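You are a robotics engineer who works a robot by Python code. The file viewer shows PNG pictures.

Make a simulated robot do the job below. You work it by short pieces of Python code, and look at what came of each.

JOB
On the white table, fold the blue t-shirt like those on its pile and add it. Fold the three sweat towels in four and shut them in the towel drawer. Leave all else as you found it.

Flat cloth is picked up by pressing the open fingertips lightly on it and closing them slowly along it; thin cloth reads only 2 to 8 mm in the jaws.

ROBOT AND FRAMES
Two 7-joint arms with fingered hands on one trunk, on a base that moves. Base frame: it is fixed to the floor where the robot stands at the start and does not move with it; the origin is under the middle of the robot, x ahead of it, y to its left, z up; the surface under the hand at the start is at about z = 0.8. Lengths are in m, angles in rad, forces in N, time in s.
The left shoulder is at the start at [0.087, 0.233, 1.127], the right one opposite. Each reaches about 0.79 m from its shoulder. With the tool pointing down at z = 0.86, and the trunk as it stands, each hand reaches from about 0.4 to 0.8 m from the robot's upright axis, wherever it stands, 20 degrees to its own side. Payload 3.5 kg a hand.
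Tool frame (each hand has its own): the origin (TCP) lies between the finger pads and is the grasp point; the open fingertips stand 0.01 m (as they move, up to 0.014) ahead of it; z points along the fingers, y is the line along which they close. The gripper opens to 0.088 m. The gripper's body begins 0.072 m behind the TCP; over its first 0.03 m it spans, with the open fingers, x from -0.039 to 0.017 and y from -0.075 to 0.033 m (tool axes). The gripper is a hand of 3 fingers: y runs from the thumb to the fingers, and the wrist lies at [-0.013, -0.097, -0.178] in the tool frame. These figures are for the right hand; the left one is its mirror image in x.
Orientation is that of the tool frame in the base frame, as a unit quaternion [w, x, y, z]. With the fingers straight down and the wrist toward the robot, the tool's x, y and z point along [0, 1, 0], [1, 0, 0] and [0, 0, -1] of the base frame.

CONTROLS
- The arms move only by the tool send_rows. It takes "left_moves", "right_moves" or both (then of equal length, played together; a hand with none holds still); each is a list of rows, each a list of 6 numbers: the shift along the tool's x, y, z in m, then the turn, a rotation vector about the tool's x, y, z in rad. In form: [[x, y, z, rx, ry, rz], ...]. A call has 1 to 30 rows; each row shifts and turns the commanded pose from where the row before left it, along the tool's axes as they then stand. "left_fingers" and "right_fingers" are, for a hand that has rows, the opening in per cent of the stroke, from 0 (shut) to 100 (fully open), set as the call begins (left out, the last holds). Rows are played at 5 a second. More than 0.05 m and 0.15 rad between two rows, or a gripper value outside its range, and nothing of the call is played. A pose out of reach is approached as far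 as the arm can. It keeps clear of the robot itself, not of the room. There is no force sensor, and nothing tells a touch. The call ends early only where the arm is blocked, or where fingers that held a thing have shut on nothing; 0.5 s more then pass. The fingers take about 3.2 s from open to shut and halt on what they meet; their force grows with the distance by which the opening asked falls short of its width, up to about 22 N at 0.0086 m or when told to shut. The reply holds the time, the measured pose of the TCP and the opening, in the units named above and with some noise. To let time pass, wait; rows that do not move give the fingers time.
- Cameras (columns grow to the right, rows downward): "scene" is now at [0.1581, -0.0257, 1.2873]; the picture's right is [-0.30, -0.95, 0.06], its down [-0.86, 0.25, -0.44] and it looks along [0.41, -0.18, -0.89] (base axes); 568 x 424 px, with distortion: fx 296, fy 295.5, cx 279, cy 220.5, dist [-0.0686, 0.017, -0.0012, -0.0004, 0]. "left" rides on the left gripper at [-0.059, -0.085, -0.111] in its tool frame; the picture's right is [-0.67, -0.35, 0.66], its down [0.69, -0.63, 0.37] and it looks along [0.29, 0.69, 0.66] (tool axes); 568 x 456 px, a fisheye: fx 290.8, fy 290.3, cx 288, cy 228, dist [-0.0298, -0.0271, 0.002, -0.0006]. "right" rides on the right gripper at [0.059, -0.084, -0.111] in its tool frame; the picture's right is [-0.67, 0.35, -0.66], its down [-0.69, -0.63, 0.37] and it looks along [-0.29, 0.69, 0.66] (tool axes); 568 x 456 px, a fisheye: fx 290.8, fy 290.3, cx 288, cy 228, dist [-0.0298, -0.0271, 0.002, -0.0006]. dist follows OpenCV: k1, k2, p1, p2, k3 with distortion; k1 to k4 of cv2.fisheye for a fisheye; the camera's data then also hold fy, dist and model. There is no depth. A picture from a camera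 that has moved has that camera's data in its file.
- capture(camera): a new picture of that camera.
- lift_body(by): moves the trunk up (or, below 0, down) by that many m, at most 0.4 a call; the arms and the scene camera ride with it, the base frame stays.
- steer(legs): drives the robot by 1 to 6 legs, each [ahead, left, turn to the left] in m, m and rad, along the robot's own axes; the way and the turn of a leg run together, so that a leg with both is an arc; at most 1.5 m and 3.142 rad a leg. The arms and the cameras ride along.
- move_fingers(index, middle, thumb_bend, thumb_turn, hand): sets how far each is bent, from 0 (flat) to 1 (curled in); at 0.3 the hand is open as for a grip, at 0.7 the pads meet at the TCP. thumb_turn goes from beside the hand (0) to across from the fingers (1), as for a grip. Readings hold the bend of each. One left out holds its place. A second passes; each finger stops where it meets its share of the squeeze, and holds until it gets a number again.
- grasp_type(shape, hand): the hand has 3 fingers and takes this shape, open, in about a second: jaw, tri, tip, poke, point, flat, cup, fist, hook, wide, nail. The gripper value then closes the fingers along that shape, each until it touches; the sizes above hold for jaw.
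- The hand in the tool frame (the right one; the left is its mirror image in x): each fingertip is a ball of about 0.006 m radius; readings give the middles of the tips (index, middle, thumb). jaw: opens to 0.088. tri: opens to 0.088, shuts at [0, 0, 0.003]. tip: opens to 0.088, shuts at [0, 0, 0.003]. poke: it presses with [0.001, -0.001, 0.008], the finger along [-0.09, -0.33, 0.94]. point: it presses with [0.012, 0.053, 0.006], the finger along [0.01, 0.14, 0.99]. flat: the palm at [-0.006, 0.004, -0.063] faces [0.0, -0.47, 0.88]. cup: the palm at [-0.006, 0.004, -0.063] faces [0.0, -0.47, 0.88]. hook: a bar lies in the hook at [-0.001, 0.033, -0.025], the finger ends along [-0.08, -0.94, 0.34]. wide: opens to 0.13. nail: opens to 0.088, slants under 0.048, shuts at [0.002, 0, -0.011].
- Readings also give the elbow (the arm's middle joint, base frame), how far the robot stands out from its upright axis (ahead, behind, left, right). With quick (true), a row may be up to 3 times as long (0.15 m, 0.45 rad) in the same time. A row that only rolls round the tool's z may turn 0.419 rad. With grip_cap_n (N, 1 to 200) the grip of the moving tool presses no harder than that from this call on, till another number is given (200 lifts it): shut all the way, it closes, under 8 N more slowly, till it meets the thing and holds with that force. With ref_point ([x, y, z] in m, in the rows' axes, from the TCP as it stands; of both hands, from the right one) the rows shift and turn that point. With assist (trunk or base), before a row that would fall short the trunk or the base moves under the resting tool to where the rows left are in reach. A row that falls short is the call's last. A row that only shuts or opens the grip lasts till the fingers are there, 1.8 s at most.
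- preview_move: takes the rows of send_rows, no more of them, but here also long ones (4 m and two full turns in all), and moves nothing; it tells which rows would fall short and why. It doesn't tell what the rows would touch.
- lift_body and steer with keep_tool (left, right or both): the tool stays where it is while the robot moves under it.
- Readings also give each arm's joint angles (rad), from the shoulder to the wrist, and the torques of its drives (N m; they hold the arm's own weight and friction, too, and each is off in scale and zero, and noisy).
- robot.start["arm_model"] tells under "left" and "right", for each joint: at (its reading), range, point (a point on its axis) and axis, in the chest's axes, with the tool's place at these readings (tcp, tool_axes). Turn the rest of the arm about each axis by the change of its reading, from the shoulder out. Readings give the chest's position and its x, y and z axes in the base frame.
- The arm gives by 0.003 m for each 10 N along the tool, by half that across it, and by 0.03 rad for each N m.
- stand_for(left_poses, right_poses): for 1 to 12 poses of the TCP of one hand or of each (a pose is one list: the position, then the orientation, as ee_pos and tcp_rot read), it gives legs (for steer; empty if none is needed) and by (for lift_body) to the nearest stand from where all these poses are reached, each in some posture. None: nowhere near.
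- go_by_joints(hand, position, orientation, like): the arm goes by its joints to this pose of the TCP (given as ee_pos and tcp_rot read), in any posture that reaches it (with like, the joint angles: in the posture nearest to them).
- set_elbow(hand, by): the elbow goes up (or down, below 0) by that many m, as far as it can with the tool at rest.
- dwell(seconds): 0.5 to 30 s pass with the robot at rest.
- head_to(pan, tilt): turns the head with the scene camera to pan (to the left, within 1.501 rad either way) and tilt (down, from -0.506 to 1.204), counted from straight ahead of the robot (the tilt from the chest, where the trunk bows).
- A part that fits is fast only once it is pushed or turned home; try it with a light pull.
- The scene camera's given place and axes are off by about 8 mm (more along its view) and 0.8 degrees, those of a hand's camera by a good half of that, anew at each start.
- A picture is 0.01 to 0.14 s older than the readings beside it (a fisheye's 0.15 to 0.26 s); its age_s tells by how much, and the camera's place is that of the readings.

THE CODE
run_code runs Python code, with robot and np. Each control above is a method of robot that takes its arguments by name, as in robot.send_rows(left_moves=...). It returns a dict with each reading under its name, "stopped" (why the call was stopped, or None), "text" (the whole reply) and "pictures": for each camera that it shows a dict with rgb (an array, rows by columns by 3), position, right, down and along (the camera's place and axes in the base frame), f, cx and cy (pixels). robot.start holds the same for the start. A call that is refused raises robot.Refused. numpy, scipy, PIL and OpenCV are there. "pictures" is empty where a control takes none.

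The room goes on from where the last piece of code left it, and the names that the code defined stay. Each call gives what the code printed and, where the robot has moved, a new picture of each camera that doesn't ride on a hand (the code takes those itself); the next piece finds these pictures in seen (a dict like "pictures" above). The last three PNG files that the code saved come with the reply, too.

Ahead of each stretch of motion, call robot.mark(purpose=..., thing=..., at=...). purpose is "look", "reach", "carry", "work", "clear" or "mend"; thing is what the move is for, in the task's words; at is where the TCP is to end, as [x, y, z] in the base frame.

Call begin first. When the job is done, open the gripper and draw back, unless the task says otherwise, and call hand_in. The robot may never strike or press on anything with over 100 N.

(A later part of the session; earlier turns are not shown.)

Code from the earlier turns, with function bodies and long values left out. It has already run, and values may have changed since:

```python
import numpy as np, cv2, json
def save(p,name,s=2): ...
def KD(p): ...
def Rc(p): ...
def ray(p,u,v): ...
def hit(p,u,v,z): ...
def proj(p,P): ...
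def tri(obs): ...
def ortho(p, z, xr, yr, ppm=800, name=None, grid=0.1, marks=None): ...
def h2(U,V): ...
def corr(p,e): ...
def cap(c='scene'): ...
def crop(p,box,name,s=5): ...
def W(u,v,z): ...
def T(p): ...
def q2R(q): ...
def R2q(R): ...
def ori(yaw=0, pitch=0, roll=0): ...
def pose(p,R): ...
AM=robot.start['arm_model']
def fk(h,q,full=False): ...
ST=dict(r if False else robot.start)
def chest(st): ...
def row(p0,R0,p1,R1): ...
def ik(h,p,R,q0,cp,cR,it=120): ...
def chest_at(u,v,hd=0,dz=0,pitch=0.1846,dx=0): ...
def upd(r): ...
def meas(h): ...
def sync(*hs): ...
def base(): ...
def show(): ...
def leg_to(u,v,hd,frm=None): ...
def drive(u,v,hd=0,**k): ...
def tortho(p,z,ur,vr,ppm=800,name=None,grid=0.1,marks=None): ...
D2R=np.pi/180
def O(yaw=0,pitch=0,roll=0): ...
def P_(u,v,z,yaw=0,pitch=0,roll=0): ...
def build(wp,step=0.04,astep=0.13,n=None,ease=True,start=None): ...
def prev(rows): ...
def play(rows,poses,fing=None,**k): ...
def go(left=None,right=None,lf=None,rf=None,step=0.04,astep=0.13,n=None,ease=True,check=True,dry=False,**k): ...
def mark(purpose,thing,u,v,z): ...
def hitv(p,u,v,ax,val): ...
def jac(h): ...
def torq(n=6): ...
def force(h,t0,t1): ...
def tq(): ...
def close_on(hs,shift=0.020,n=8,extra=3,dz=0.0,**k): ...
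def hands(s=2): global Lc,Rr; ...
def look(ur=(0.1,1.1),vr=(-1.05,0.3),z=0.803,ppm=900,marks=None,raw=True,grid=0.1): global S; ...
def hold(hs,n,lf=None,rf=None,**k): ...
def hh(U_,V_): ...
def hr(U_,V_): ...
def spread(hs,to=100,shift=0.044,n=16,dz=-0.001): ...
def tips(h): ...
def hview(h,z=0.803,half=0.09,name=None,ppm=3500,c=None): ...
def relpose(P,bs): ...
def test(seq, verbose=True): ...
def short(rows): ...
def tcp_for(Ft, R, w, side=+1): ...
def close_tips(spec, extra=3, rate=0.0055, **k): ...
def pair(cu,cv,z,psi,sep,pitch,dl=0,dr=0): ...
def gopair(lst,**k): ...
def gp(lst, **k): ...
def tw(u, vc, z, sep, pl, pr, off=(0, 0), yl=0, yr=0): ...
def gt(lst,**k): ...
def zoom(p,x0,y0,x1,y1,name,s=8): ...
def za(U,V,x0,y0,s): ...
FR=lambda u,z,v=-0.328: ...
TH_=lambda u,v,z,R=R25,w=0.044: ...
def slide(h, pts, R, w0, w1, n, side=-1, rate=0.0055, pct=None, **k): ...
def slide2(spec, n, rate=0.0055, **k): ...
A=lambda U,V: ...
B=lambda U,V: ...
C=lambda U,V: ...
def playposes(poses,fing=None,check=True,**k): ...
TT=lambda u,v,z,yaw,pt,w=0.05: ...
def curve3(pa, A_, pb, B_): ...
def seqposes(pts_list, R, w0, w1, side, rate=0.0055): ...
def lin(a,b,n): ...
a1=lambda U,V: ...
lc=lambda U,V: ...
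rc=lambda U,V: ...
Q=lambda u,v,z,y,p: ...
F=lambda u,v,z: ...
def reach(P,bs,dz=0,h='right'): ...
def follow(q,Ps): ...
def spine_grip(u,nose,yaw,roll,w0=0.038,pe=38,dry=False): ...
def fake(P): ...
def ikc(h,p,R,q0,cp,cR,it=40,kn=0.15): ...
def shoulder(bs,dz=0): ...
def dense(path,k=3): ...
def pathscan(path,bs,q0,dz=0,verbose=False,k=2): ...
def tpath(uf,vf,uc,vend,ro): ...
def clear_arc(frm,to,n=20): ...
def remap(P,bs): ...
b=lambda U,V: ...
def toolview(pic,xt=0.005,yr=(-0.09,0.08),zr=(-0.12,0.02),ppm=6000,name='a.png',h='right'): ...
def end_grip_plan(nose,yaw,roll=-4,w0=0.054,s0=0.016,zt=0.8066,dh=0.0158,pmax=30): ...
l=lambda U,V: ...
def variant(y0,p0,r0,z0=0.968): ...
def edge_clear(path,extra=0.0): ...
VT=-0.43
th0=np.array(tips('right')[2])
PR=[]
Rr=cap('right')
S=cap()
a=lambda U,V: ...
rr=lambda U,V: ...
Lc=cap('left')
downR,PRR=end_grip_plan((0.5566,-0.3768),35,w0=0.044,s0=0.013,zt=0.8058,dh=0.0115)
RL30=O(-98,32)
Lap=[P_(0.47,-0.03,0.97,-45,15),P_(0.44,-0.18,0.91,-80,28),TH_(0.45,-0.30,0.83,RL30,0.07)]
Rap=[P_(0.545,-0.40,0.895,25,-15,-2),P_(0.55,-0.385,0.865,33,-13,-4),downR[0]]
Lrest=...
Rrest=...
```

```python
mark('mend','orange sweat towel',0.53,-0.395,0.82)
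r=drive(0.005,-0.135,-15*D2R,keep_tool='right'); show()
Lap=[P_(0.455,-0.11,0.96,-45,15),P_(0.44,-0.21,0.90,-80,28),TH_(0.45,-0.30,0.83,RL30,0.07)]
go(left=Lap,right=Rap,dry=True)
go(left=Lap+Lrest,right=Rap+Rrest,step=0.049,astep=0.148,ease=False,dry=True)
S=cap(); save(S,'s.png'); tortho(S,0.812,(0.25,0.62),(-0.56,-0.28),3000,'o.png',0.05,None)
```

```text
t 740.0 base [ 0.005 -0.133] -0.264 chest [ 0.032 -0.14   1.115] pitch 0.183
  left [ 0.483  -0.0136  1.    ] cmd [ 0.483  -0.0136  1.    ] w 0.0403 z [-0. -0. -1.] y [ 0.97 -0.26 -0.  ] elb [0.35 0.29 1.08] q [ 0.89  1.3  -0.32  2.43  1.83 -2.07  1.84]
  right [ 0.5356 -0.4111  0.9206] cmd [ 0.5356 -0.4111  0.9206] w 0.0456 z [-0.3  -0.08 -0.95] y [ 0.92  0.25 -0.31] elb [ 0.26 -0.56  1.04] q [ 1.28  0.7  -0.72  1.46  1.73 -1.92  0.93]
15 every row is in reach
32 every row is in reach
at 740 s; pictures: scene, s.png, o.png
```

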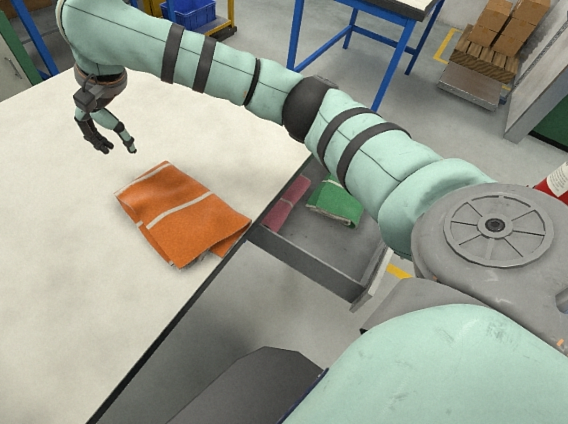

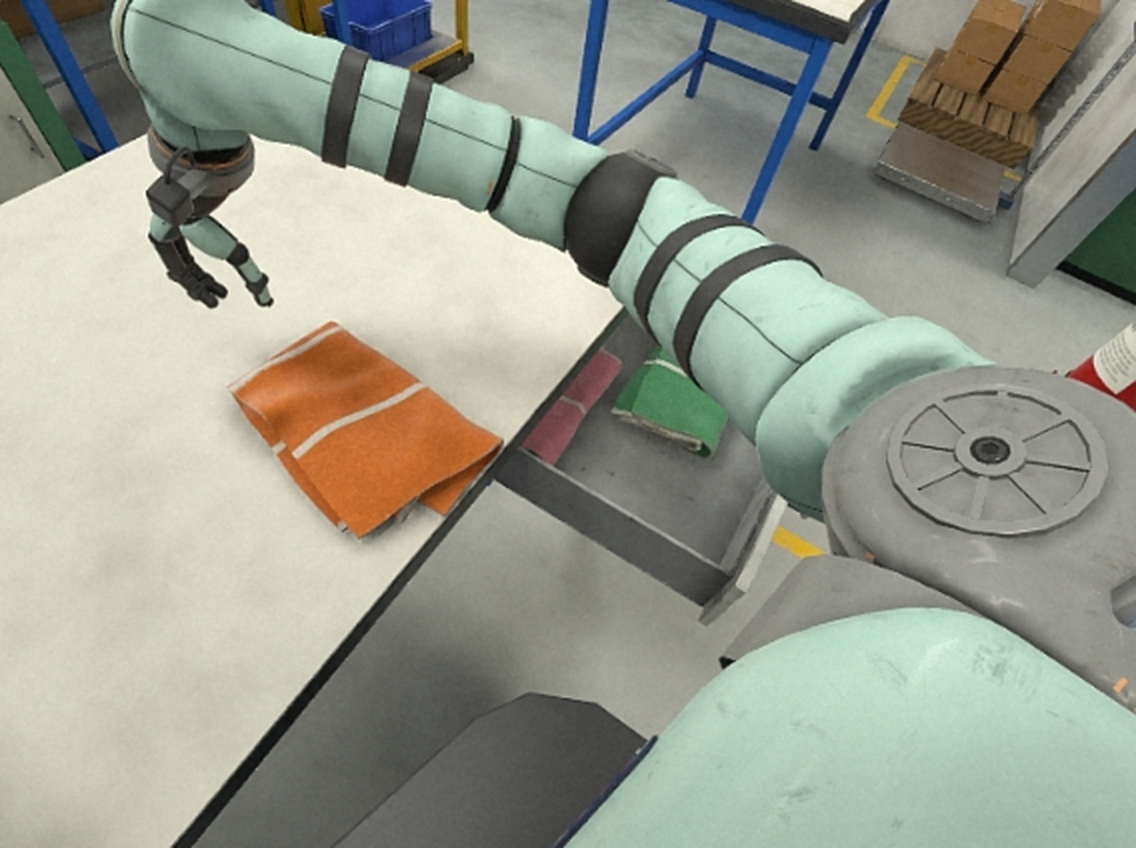

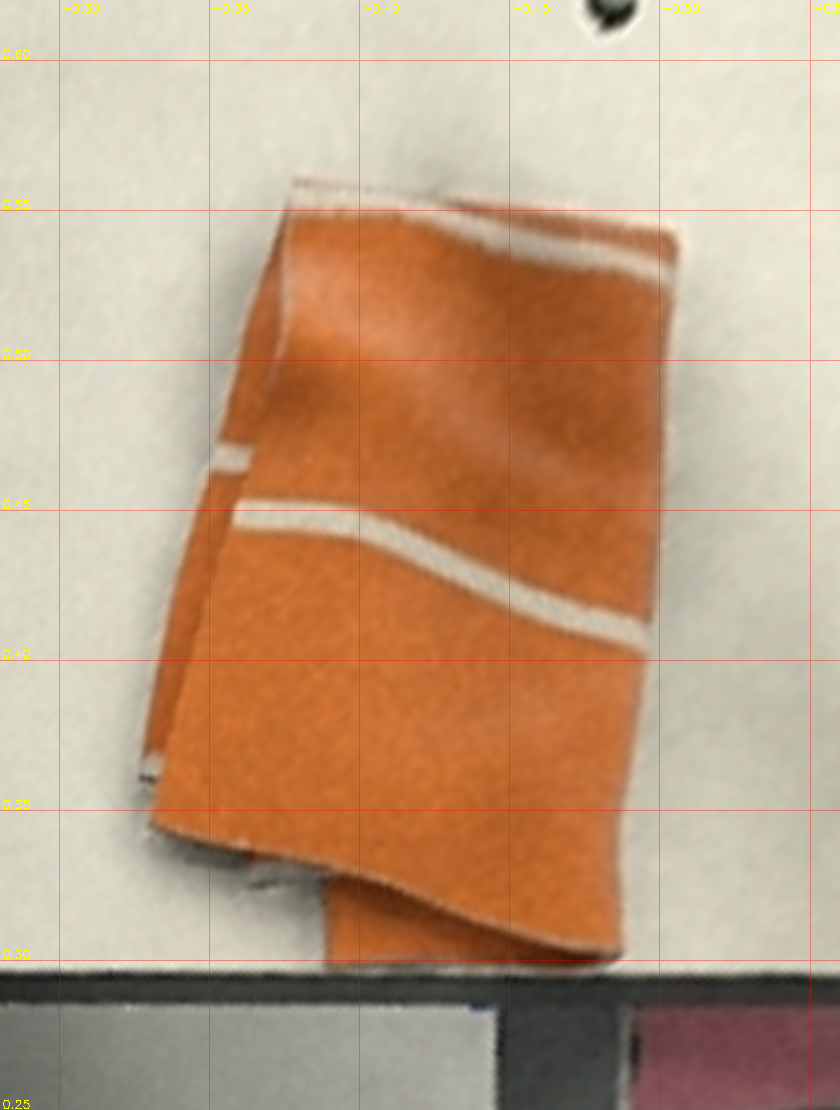

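```python
Lap=[P_(0.455,-0.11,0.96,-45,15),P_(0.44,-0.20,0.90,-80,28),TH_(0.445,-0.295,0.826,RL30,0.07)]
r=go(left=Lap,right=Rap,lf=0.07/0.088*100,rf=0.045/0.088*100)
show(); print(np.round(tips('left'),4),np.round(tips('right'),4))
Lc=cap('left'); save(Lc,'l.png'); Rr=cap('right'); save(Rr,'r.png')
tortho(Rr,0.815,(0.48,0.60),(-0.46,-0.32),6000,'b.png',0.02,marks=[T(downR[1][0]+downR[1][1]@np.array([0,s*0.028,0.003])) for s in(1,-1)])
```

```text
STOPPED: stopped in row 8 (left hand): the arm was blocked; the commanded pose is now the measured one
time: 742.0
left_ee_pos: [0.4679, 0.0069, 0.9542]
left_tcp_rot: [0.127, 0.872, 0.469, 0.063]
left_gripper_width: 0.069
left_shape: jaw
left_bend: [0.38, 0.39, 0.39, 0.99]
left_fingertips: [[-0.0049, 0.0411, 0.0033], [0.0088, 0.0411, 0.0031], [-0.0003, -0.0415, 0.0018]]
left_joint angles: [0.546, 0.419, -0.089, 2.491, 1.384, -2.117, 0.942]
left_joint torques: [9.01, 3.53, 1.38, 3.67, -0.12, 0.0, 0.12]
left_elbow: [0.248, 0.219, 0.861]
right_ee_pos: [0.633, -0.2331, 0.8907]
right_tcp_rot: [-0.032, 0.402, 0.907, -0.124]
right_gripper_width: 0.0451
right_shape: jaw
right_bend: [0.49, 0.5, 0.5, 1.0]
right_fingertips: [[0.0047, 0.0295, 0.0037], [-0.0088, 0.0279, 0.0031], [0.0001, -0.0287, 0.002]]
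right_joint angles: [1.216, 0.641, -0.698, 1.447, 1.604, -1.794, 0.656]
right_joint torques: [15.36, 4.82, 5.14, 1.86, -0.03, 0.1, 0.02]
right_elbow: [0.3959, -0.461, 1.017]
left joints allow a turn about the tool's z of: [5.061, -0.175]
right joints allow a turn about the tool's z of: [2.269, -1.222]
trunk travel left (down, up): [-0.194, 0.26]
robot x, y, heading: [0.0416, -0.1264, 0.015]
stands out: [0.65, 0.25, 0.41, 0.42]
chest position: [0.0682, -0.1274, 1.1152]
chest axes: [[0.9833, 0.0155, -0.1813], [-0.0156, 0.9999, 0.0008], [0.1813, 0.002, 0.9834]]
head pan, tilt: [-0.75, 0.852]
stopped in row 8 (left hand): the arm was blocked; the commanded pose is now the measured one
t 742.0 base [ 0.005 -0.133] -0.264 chest [ 0.03  -0.141  1.115] pitch 0.182
  left [ 0.4517 -0.1222  0.9542] cmd [ 0.4517 -0.1222  0.9542] w 0.069 z [ 0.18 -0.22 -0.96] y [ 0.63 -0.73  0.28] elb [0.3  0.14 0.86] q [ 0.55  0.42 -0.09  2.49  1.38 -2.12  0.94]
  right [ 0.5443 -0.3984  0.8907] cmd [ 0.5443 -0.3984  0.8907] w 0.0451 z [-0.21 -0.15 -0.97] y [ 0.87  0.42 -0.25] elb [ 0.25 -0.55  1.02] q [ 1.22  0.64 -0.7   1.45  1.6  -1.79  0.66]
[[ 0.4743 -0.1561  0.9626]
 [ 0.4846 -0.1471  0.9627]
 [ 0.4259 -0.0926  0.9408]] [[ 0.5672 -0.3823  0.8795]
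 [ 0.5719 -0.3949  0.8811]
 [ 0.5189 -0.4108  0.896 ]]
at 742 s; pictures: scene, l.png, r.png, b.png
```

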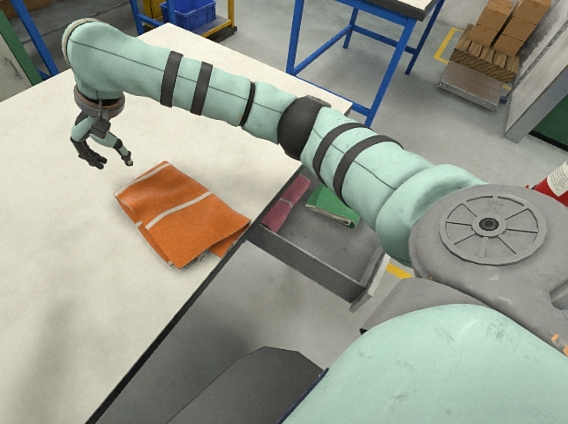

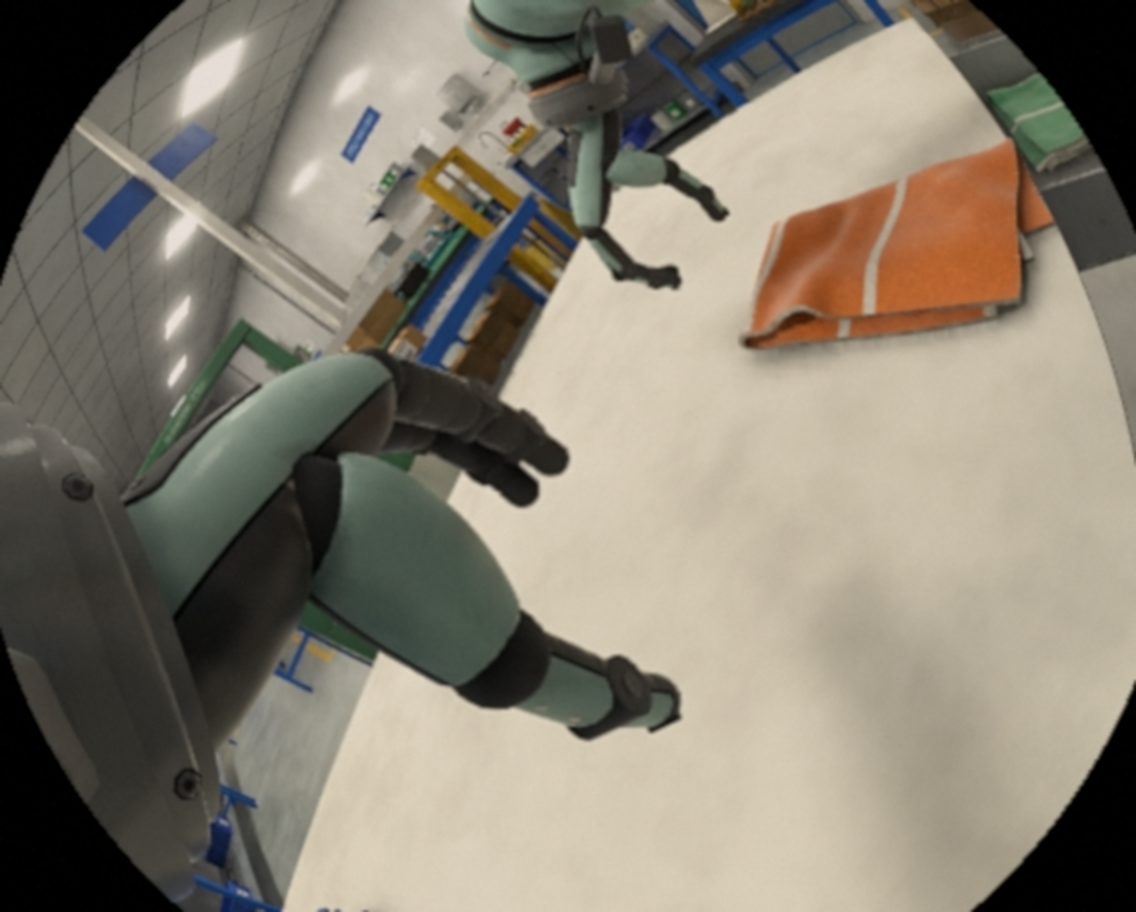

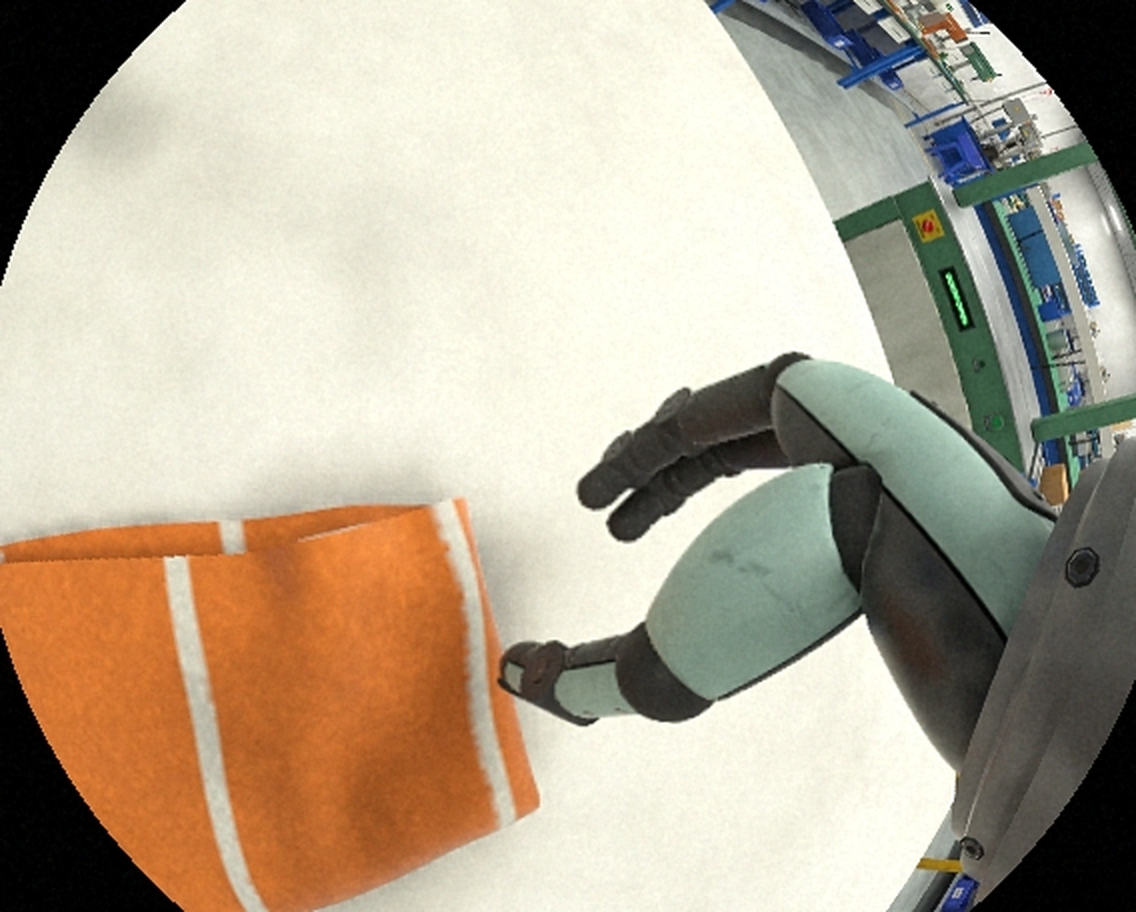

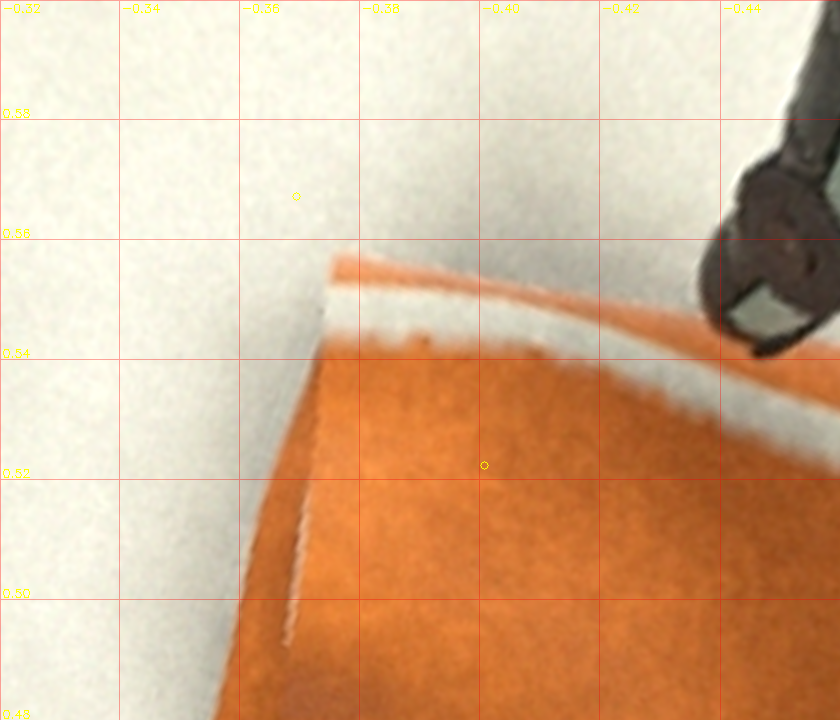

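```python
cp,cR=chest(ST)
def simrows(h,q0,poses):
    q=np.array(q0,float); out=[]
    for P in poses:
        q,e,el=ik(h,*P,q,cp,cR); out.append((q.copy(),e,T(el)))
    return out
P0=(W(0.483,-0.0136,1.0),O(-15,0)); rows,poses=build({'left':Lap},start={'left':P0},n=15)
for (q,e,el),P in zip(simrows('left',[0.89,1.3,-0.32,2.43,1.83,-2.07,1.84],poses['left']),poses['left']): print(T(P[0]).round(3),q.round(2),round(e,4),el.round(2))
print(AM['left']['range'])
# swivel family at the present pose and at the work poses
def family(h,P,q0,n=40):
    out=[]; lo,hi=np.array(AM[h]['range']).T
    for sgn in(1,-1):
        q,e,el=ik(h,*P,q0,cp,cR); nv0=None
        for i in range(n):
            pt,Rt,ps,ax=fk(h,q,True); J=np.concatenate([np.cross(ax,pt-ps).T,0.3*ax.T]); nv=np.linalg.svd(J)[2][-1]
            nv=nv*sgn*np.sign(nv[1]) if nv0 is None else nv*np.sign(nv@nv0); nv0=nv
            q2,e,el=ik(h,*P,q+0.15*nv,cp,cR)
            if e>1e-3 or np.linalg.norm(q2-q)<0.03: break
            q=q2; out.append((T(el)[2],q.copy(),T(el)))
    return sorted(out,key=lambda a:a[0])
for nm,P in [('now',meas('left')),('pre',Lap[-1]),('grip',Lrest[1]),('top',Lrest[3])]:
    f=family('left',P,np.array(ST['left_joint angles'])); print(nm)
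    for z,q,el in f[::max(1,len(f)//7)]: print('  ',el.round(2),q.round(2))
```

```text
[ 0.48  -0.022  0.997] [ 0.88  1.25 -0.32  2.43  1.77 -2.06  1.8 ] 0.0001 [0.36 0.29 1.06]
[ 0.474 -0.04   0.991] [ 0.84  1.18 -0.31  2.46  1.69 -2.03  1.72] 0.0002 [0.36 0.28 1.04]
[ 0.468 -0.061  0.983] [ 0.73  0.85 -0.16  2.48  1.67 -2.28  1.61] 0.0012 [0.36 0.23 0.96]
[ 0.462 -0.082  0.974] [ 0.66  0.48 -0.04  2.48  1.63 -2.52  1.42] 0.0044 [0.33 0.15 0.89]
[ 0.457 -0.101  0.964] [ 0.6   0.29 -0.    2.48  1.49 -2.47  1.13] 0.0046 [0.3  0.1  0.86]
[ 0.453 -0.12   0.955] [ 0.53  0.18  0.01  2.48  1.4  -2.34  0.87] 0.0001 [0.27 0.08 0.84]
[ 0.449 -0.136  0.944] [ 0.49  0.12  0.02  2.44  1.37 -2.21  0.65] 0.0003 [0.26 0.07 0.83]
[ 0.445 -0.151  0.932] [ 0.45  0.08  0.03  2.39  1.38 -2.1   0.45] 0.0001 [0.24 0.06 0.83]
[ 0.442 -0.167  0.921] [ 0.42  0.04  0.03  2.33  1.42 -2.01  0.27] 0.0001 [0.23 0.06 0.82]
[ 0.44  -0.186  0.908] [ 0.41  0.01  0.03  2.24  1.47 -1.94  0.1 ] 0.0001 [0.22 0.05 0.82]
[ 0.44  -0.209  0.895] [ 0.42 -0.02  0.01  2.14  1.5  -1.9  -0.05] 0.0001 [0.22 0.04 0.82]
[ 0.44  -0.24   0.882] [ 0.45 -0.07 -0.01  2.02  1.5  -1.86 -0.17] 0.0001 [0.22 0.02 0.83]
[ 0.44  -0.277  0.868] [ 0.5  -0.12 -0.04  1.87  1.49 -1.82 -0.3 ] 0.0001 [0.23 0.   0.83]
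[ 0.44  -0.311  0.856] [ 0.56 -0.17 -0.05  1.73  1.48 -1.78 -0.41] 0.0001 [ 0.24 -0.02  0.84]
[ 0.44  -0.328  0.85 ] [ 0.59 -0.19 -0.05  1.65  1.47 -1.75 -0.47] 0.0001 [ 0.24 -0.03  0.85]
[[-1.15192, 2.96706], [-0.40143, 2.56563], [-2.56563, 2.56563], [0.03491, 2.51327], [-2.86234, 2.86234], [-2.86234, 2.86234], [-3.00197, 3.00197]]
now
   [0.26 0.03 0.84] [ 0.54  0.01  0.08  2.48  1.42 -2.5   0.81]
   [0.25 0.01 0.84] [ 0.55 -0.1   0.12  2.48  1.42 -2.59  0.78]
   [ 0.24 -0.02  0.84] [ 0.57 -0.2   0.17  2.48  1.42 -2.68  0.74]
   [ 0.23 -0.05  0.85] [ 0.59 -0.3   0.23  2.48  1.41 -2.76  0.7 ]
   [0.31 0.16 0.87] [ 0.56  0.51 -0.13  2.48  1.36 -2.01  0.96]
   [0.32 0.21 0.91] [ 0.59  0.71 -0.23  2.48  1.32 -1.82  1.01]
   [0.34 0.24 0.95] [ 0.65  0.89 -0.33  2.48  1.27 -1.63  1.08]
pre
   [ 0.26 -0.    0.84] [ 0.6  -0.09 -0.14  1.65  1.51 -1.63 -0.46]
   [ 0.23 -0.04  0.85] [ 0.59 -0.25  0.01  1.65  1.45 -1.82 -0.48]
   [ 0.22 -0.07  0.86] [ 0.6  -0.37  0.14  1.65  1.41 -1.95 -0.5 ]
   [0.34 0.09 0.88] [ 0.76  0.36 -0.6   1.66  1.66 -1.05 -0.47]
   [0.38 0.11 0.93] [ 0.91  0.54 -0.84  1.67  1.76 -0.76 -0.52]
   [0.41 0.12 0.97] [ 1.07  0.66 -1.09  1.67  1.9  -0.51 -0.62]
   [0.43 0.12 1.01] [ 1.22  0.72 -1.29  1.68  2.13 -0.33 -0.83]
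   [0.44 0.12 1.04] [ 1.32  0.73 -1.42  1.68  2.43 -0.23 -1.1 ]
   [0.44 0.11 1.05] [ 1.38  0.74 -1.51  1.68  2.75 -0.19 -1.4 ]
grip
   [ 0.22 -0.01  0.83] [ 0.5  -0.13 -0.34  1.66  1.34 -1.43 -0.51]
   [0.29 0.05 0.85] [ 0.65  0.17 -0.63  1.67  1.42 -1.05 -0.43]
   [0.39 0.09 0.94] [ 1.    0.49 -1.11  1.69  1.46 -0.47 -0.32]
   [0.43 0.07 1.02] [ 1.32  0.58 -1.51  1.69  1.18 -0.07  0.05]
   [0.44 0.07 1.03] [ 1.36  0.58 -1.56  1.69  0.56 -0.03  0.69]
   [0.44 0.07 1.03] [ 1.38  0.58 -1.58  1.69 -0.07 -0.03  1.33]
   [0.44 0.06 1.04] [ 1.4   0.58 -1.6   1.69 -0.7  -0.04  1.98]
   [0.44 0.06 1.05] [ 1.47  0.57 -1.69  1.69 -1.27 -0.12  2.65]
top
   [ 0.24 -0.09  0.88] [ 0.72 -0.34 -0.43  1.52  0.99 -1.22 -0.29]
   [ 0.31 -0.04  0.89] [ 0.91 -0.05 -0.72  1.53  1.05 -0.92 -0.04]
   [ 0.38 -0.02  0.95] [ 1.15  0.16 -1.01  1.55  1.   -0.63  0.24]
   [ 0.41 -0.02  1.01] [ 1.36  0.27 -1.26  1.55  0.79 -0.41  0.62]
   [ 0.42 -0.03  1.05] [ 1.51  0.3  -1.43  1.55  0.48 -0.31  1.06]
   [ 0.43 -0.03  1.08] [ 1.61  0.31 -1.55  1.56  0.13 -0.28  1.52]
   [ 0.43 -0.04  1.1 ] [ 1.72  0.31 -1.67  1.55 -0.21 -0.3   1.99]
   [ 0.42 -0.06  1.14] [ 1.84  0.29 -1.81  1.55 -0.51 -0.37  2.47]
   [ 0.4  -0.09  1.18] [ 2.02  0.22 -2.02  1.55 -0.67 -0.53  2.94]
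at 742 s; pictures: none, as the robot has not moved
```

```python
mark('mend','orange sweat towel',0.44,-0.328,0.85)
r=upd(robot.set_elbow(hand='left',by=0.22)); sync('left'); show()
cp,cR=chest(ST)
def elbows(h,wp,step=0.04):
    rows,poses=build({h:wp},step); o=simrows(h,ST[h+'_joint angles'],poses[h])
    return np.round([a[2][2] for a in o],2),np.round([a[0][3] for a in o],2),np.round([a[0][5] for a in o],2),round(max(a[1] for a in o),4)
Lap2=[P_(0.45,-0.21,0.92,-62,20),TH_(0.445,-0.295,0.826,RL30,0.07)]
print(elbows('left',Lap2+Lrest))
Lc=cap('left'); save(Lc,'l.png')
```

```text
t 743.5 base [ 0.005 -0.133] -0.264 chest [ 0.032 -0.14   1.115] pitch 0.183
  left [ 0.4526 -0.1213  0.9546] cmd [ 0.4526 -0.1213  0.9546] w 0.069 z [ 0.18 -0.22 -0.96] y [ 0.63 -0.73  0.28] elb [0.36 0.28 1.08] q [ 0.96  1.3  -0.76  2.52  1.1  -1.22  1.3 ]
  right [ 0.5457 -0.3985  0.8916] cmd [ 0.5443 -0.3984  0.8907] w 0.0451 z [-0.21 -0.15 -0.97] y [ 0.87  0.42 -0.25] elb [ 0.25 -0.55  1.02] q [ 1.22  0.64 -0.7   1.45  1.61 -1.79  0.66]
(array([1.06, 1.04, 1.02, 1.01, 1.  , 1.  , 1.02, 1.03, 0.99, 0.97, 0.98, 1.06, 1.1 , 1.14, 1.15, 1.16, 1.15, 1.14, 1.12]), array([2.48, 2.42, 2.33, 2.24, 2.14, 2.04, 1.92, 1.77, 1.6 , 1.41, 1.51, 1.69, 1.73, 1.73, 1.63, 1.55, 1.59, 1.65, 1.7 ]), array([-1.22, -1.2 , -1.13, -0.98, -0.79, -0.6 , -0.37, -0.23, -0.41, -0.46, -0.35,  0.16,  0.31,  0.38,  0.41,  0.44,  0.52,  0.62,  0.67]), 0.0003)
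at 743 s; pictures: scene, l.png
```

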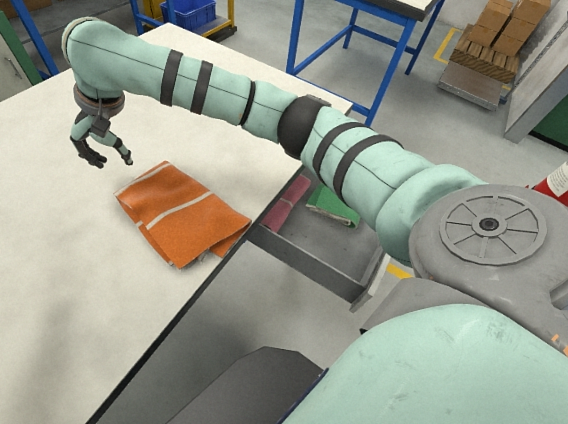

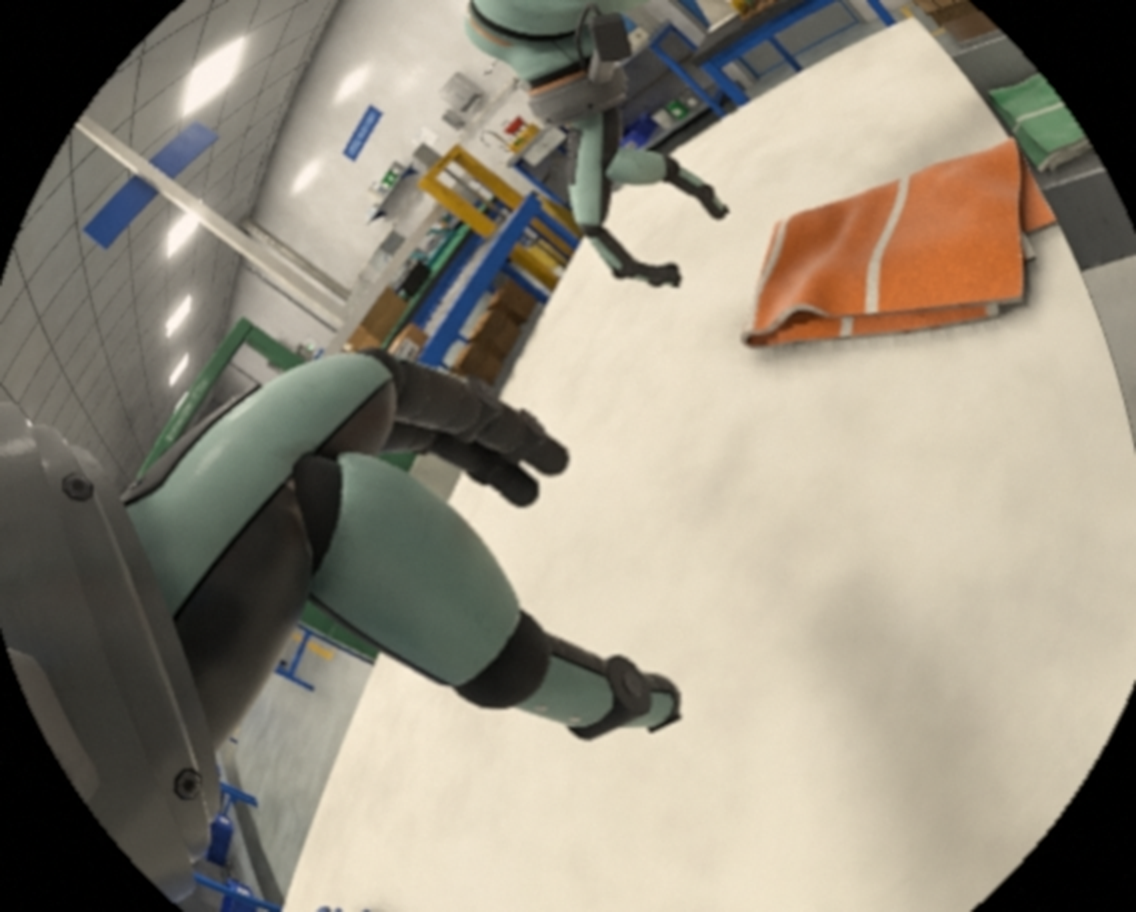

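```python
mark('mend','orange sweat towel',0.53,-0.395,0.82)
downR,PRR=end_grip_plan((0.5575,-0.3765),35,w0=0.044,s0=0.013,zt=0.8058,dh=0.0115)
r=go(left=[P_(0.45,-0.21,0.92,-62,20)],right=[P_(0.55,-0.385,0.865,33,-13,-4)],step=0.03)
print(T(ST['left_elbow']).round(2),np.round(ST['left_joint angles'],2))
if T(ST['left_elbow'])[2]>0.96 and not r['stopped']:
    r=go(left=[P_(0.445,-0.27,0.885,-82,28),TH_(0.445,-0.295,0.826,RL30,0.07)],right=downR,step=0.022)
show(); print(np.round(tips('left'),4),np.round(tips('right'),4))
Lc=cap('left'); save(Lc,'l.png'); Rr=cap('right'); save(Rr,'r.png')
```

```text
[0.39 0.21 1.01] [ 1.    0.98 -0.9   2.33  0.94 -1.12  1.08]
t 747.2 base [ 0.005 -0.133] -0.264 chest [ 0.032 -0.141  1.116] pitch 0.182
  left [ 0.4402 -0.3279  0.8499] cmd [ 0.4404 -0.3279  0.8503] w 0.069 z [-0.07 -0.52 -0.85] y [-0.12 -0.84  0.53] elb [0.42 0.12 1.  ] q [ 1.18  0.71 -1.24  1.7   1.99 -0.36 -0.7 ]
  right [ 0.5471 -0.3842  0.8163] cmd [ 0.5461 -0.3842  0.8145] w 0.045 z [-0.14 -0.17 -0.98] y [ 0.8   0.56 -0.21] elb [ 0.24 -0.54  0.97] q [ 1.08  0.56 -0.7   1.4   1.43 -1.58  0.36]
[[ 0.4303 -0.3636  0.8687]
 [ 0.4439 -0.3653  0.8689]
 [ 0.4447 -0.2939  0.8265]] [[ 0.5676 -0.3646  0.8062]
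 [ 0.5742 -0.3763  0.8079]
 [ 0.5238 -0.4005  0.8204]]
at 747 s; pictures: scene, l.png, r.png
```

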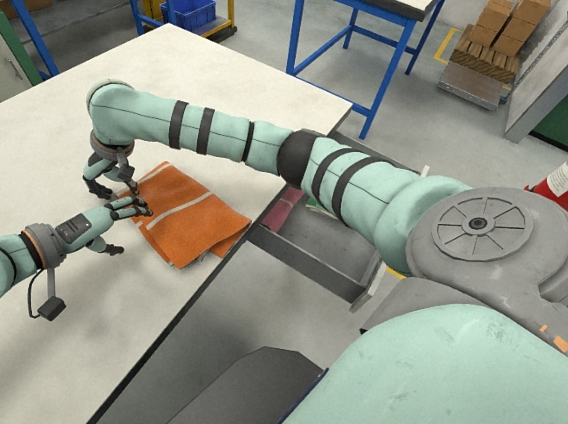

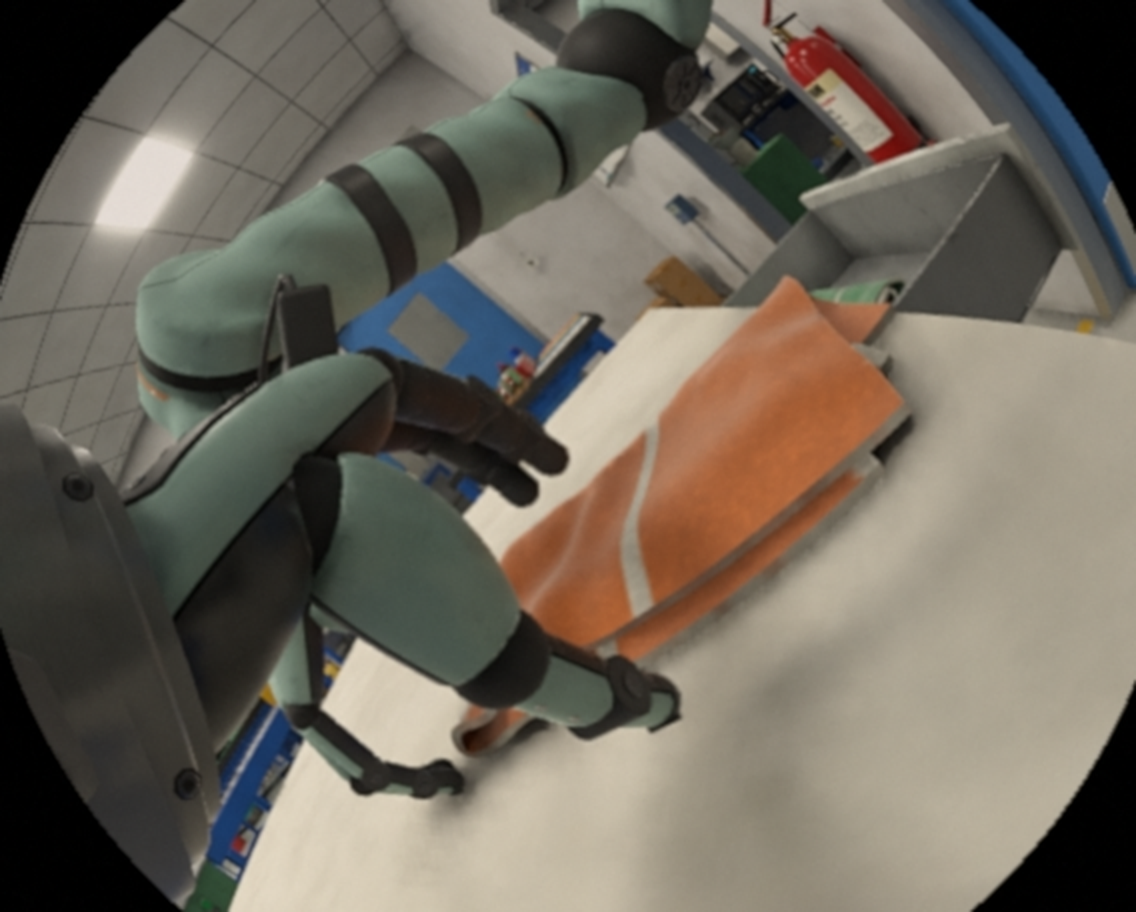

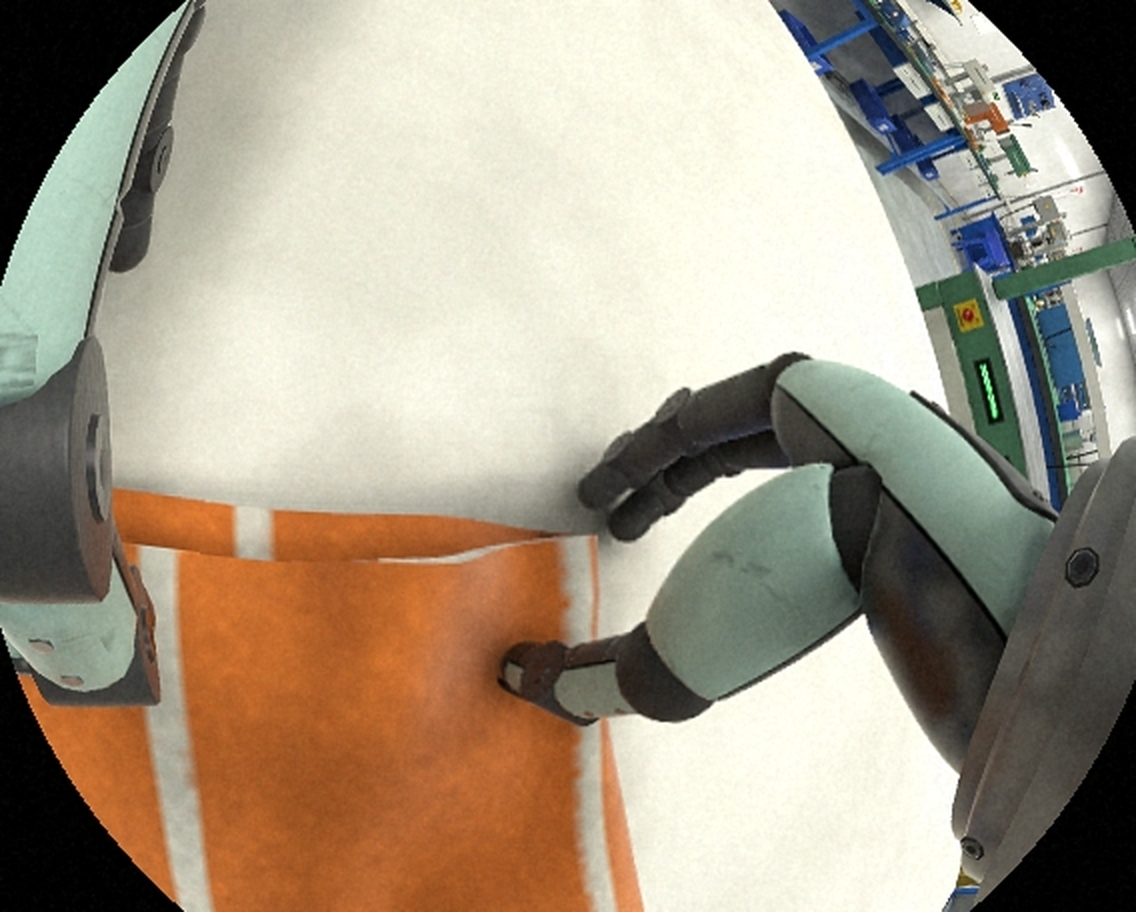

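```python
r=playposes({'right':PRR[:11]},{'right':0},grip_cap_n=12)
print(ST['right_fingertips'])
ft=ST['right_fingertips']
if ft[0][1]-ft[2][1]>0.009:
    r=go(right=[P_(0.528,-0.402,0.85,35,-30,-3),P_(0.52,-0.412,0.878,37,-30,-2)],step=0.014)
print(ST['right_fingertips']); print(np.round(tips('left'),4),np.round(tips('right'),4))
Lc=cap('left'); save(Lc,'l.png'); Rr=cap('right'); save(Rr,'r.png'); S=cap(); crop(S,(80,130,270,290),'a.png',6)
```

```text
[[0.0044, 0.0025, 0.0038], [-0.0115, 0.0008, 0.0047], [-0.0015, -0.0125, 0.0044]]
[[0.0054, 0.0028, 0.0029], [-0.0115, 0.0008, 0.0047], [-0.0006, -0.013, 0.0044]]
[[ 0.4305 -0.3634  0.8685]
 [ 0.4441 -0.3652  0.8687]
 [ 0.445  -0.2937  0.8263]] [[ 0.5193 -0.4077  0.8748]
 [ 0.5276 -0.4226  0.8748]
 [ 0.5115 -0.4211  0.8817]]
at 752 s; pictures: scene, l.png, r.png, a.png
```

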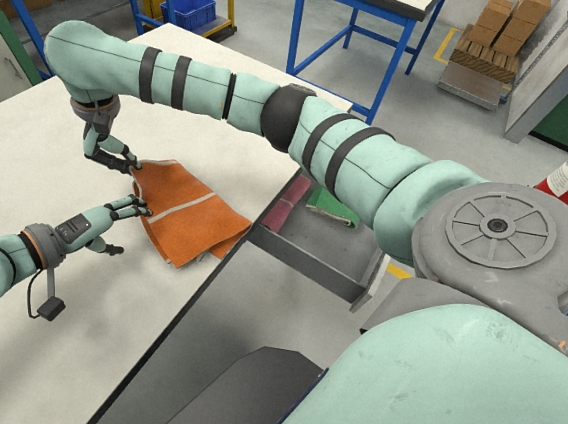

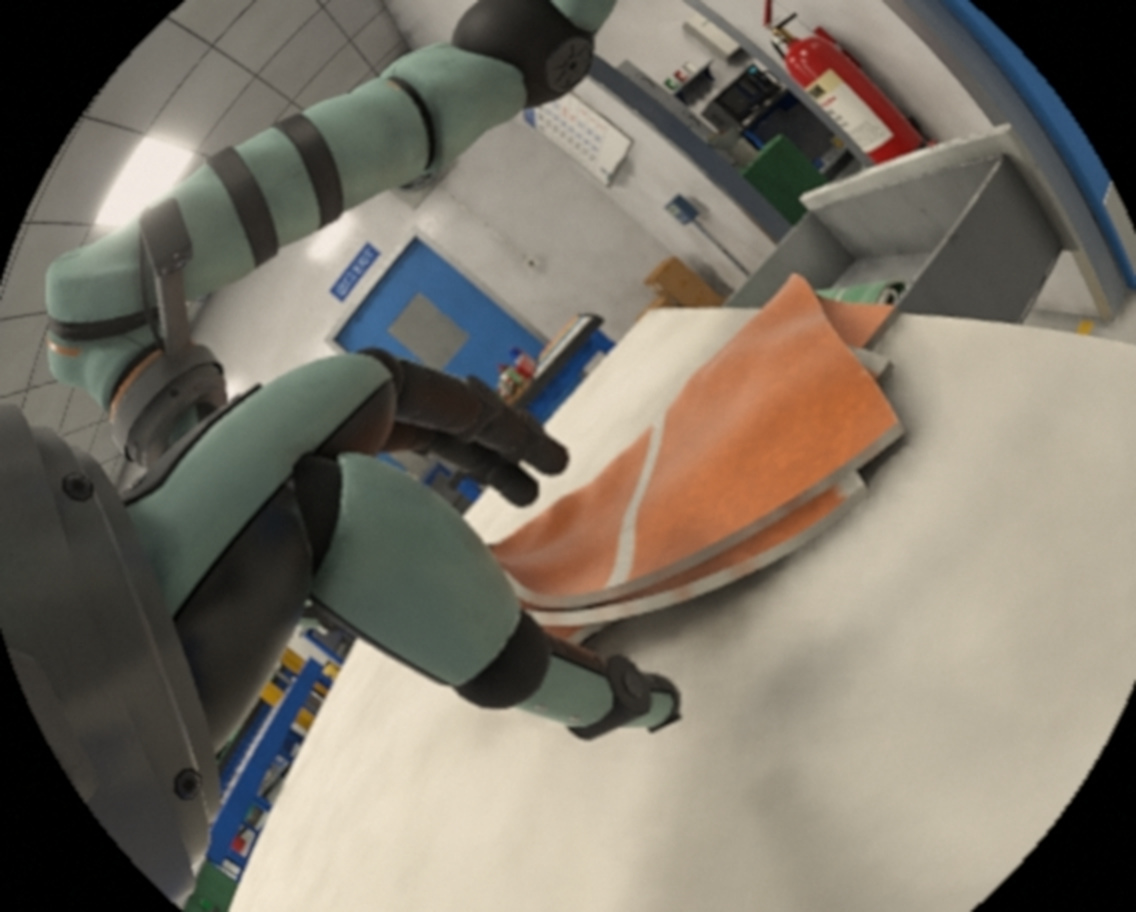

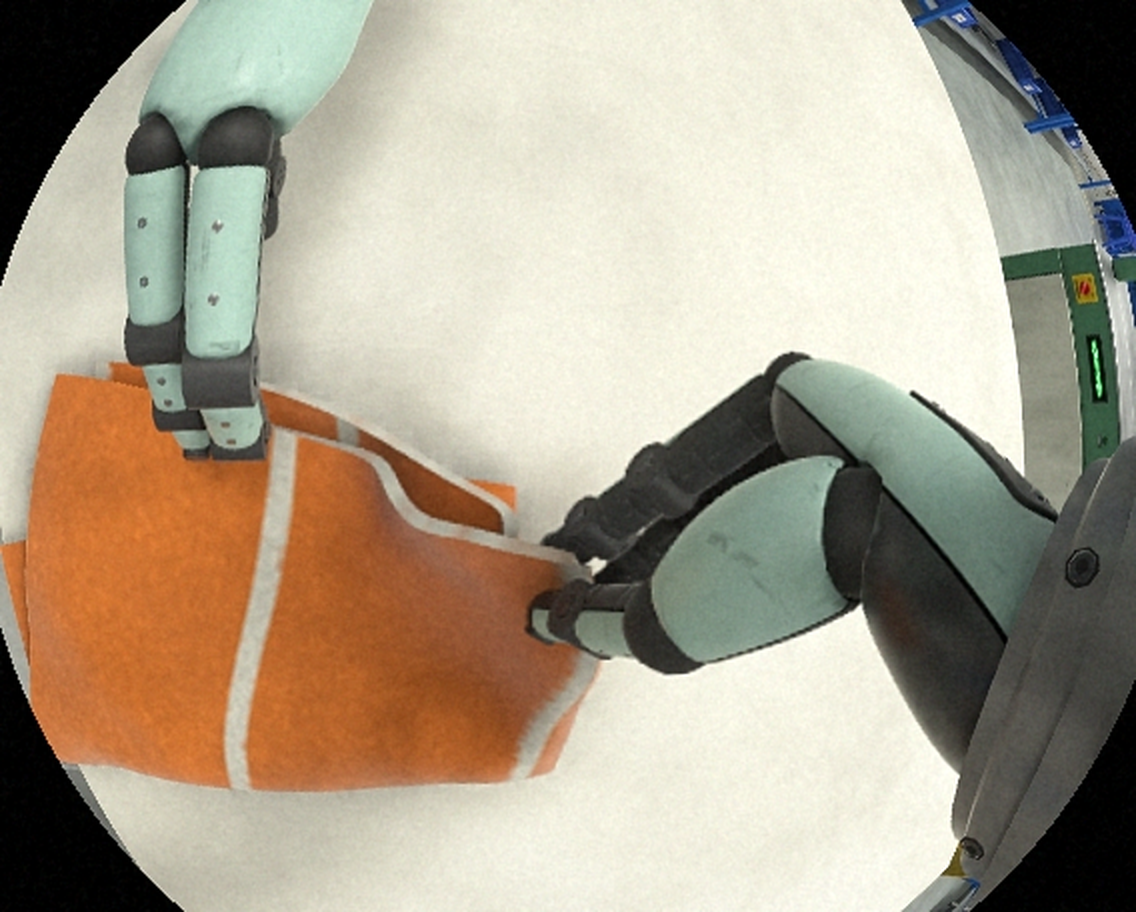

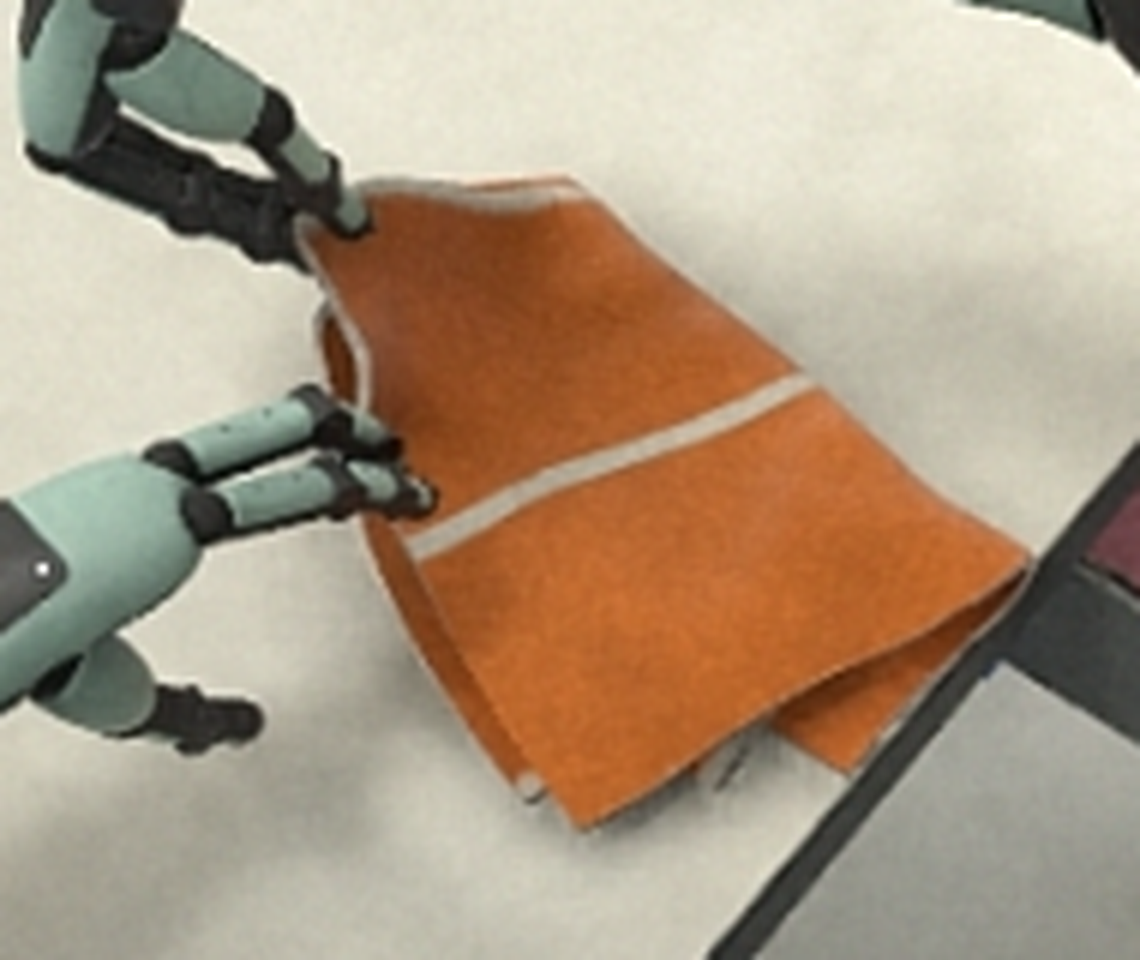

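```python
a=lambda U,V:(S,*za(U,V,80,130,6)); rr=lambda U,V:(Rr,*h2(U,V)); l=lambda U,V:(Lc,*h2(U,V))
print('lower crease corner',[hitv(*rr(514,486),2,z).round(3) for z in(0.805,0.812,0.82)],hitv(*rr(470,481),2,0.812).round(3))
for nm,obs in dict(topc=[a(582,832),rr(56,375),l(899,421)],c2=[a(528,806),rr(97,364),l(861,478)],stripeTop=[a(412,550),rr(283,432),l(617,585)],c3=[a(715,793),l(888,365)],bottom=[a(848,774),rr(2,545),l(893,307)]).items():
    X,e=tri(obs); print(nm,np.round(T(X),4),np.round(e,4))
# underside of the 2nd layer's edge: left-camera rays against the line of the edge seen from above
A=hitv(*a(528,806),2,0.808); B=hitv(*a(365,540),2,0.825)
E=curve3(Lc,[h2(*p) for p in [(835,510),(790,542),(740,569),(690,592),(640,610),(590,621)]],S,[za(U,V,80,130,6) for U,V in [(526,802),(480,740),(440,675),(405,615),(378,565),(360,520)]]); print(np.round(E,4))
```

```text
lower crease corner [array([ 0.532, -0.399,  0.805]), array([ 0.529, -0.398,  0.812]), array([ 0.527, -0.397,  0.82 ])] [ 0.513 -0.394  0.812]
topc [ 0.351  -0.3304  0.8083] [0.0003 0.0013 0.0013]
c2 [ 0.3713 -0.3294  0.8054] [0.0014 0.0018 0.0018]
stripeTop [ 0.4501 -0.3677  0.823 ] [0.0002 0.0004 0.0003]
c3 [ 0.3289 -0.3624  0.8063] [0.0004 0.0004]
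bottom [ 0.301  -0.3902  0.8051] [0.0003 0.0018 0.0017]
[[ 0.3821 -0.3317  0.805   0.      0.402 ]
 [ 0.398  -0.3363  0.806   0.      1.0553]
 [ 0.4144 -0.3423  0.8084  0.0001  1.7588]
 [ 0.4312 -0.3486  0.8117  0.0001  2.5377]
 [ 0.4481 -0.3553  0.8163  0.0001  3.4673]
 [ 0.4647 -0.3632  0.8225  0.      4.6231]]
at 752 s; pictures: none, as the robot has not moved
```

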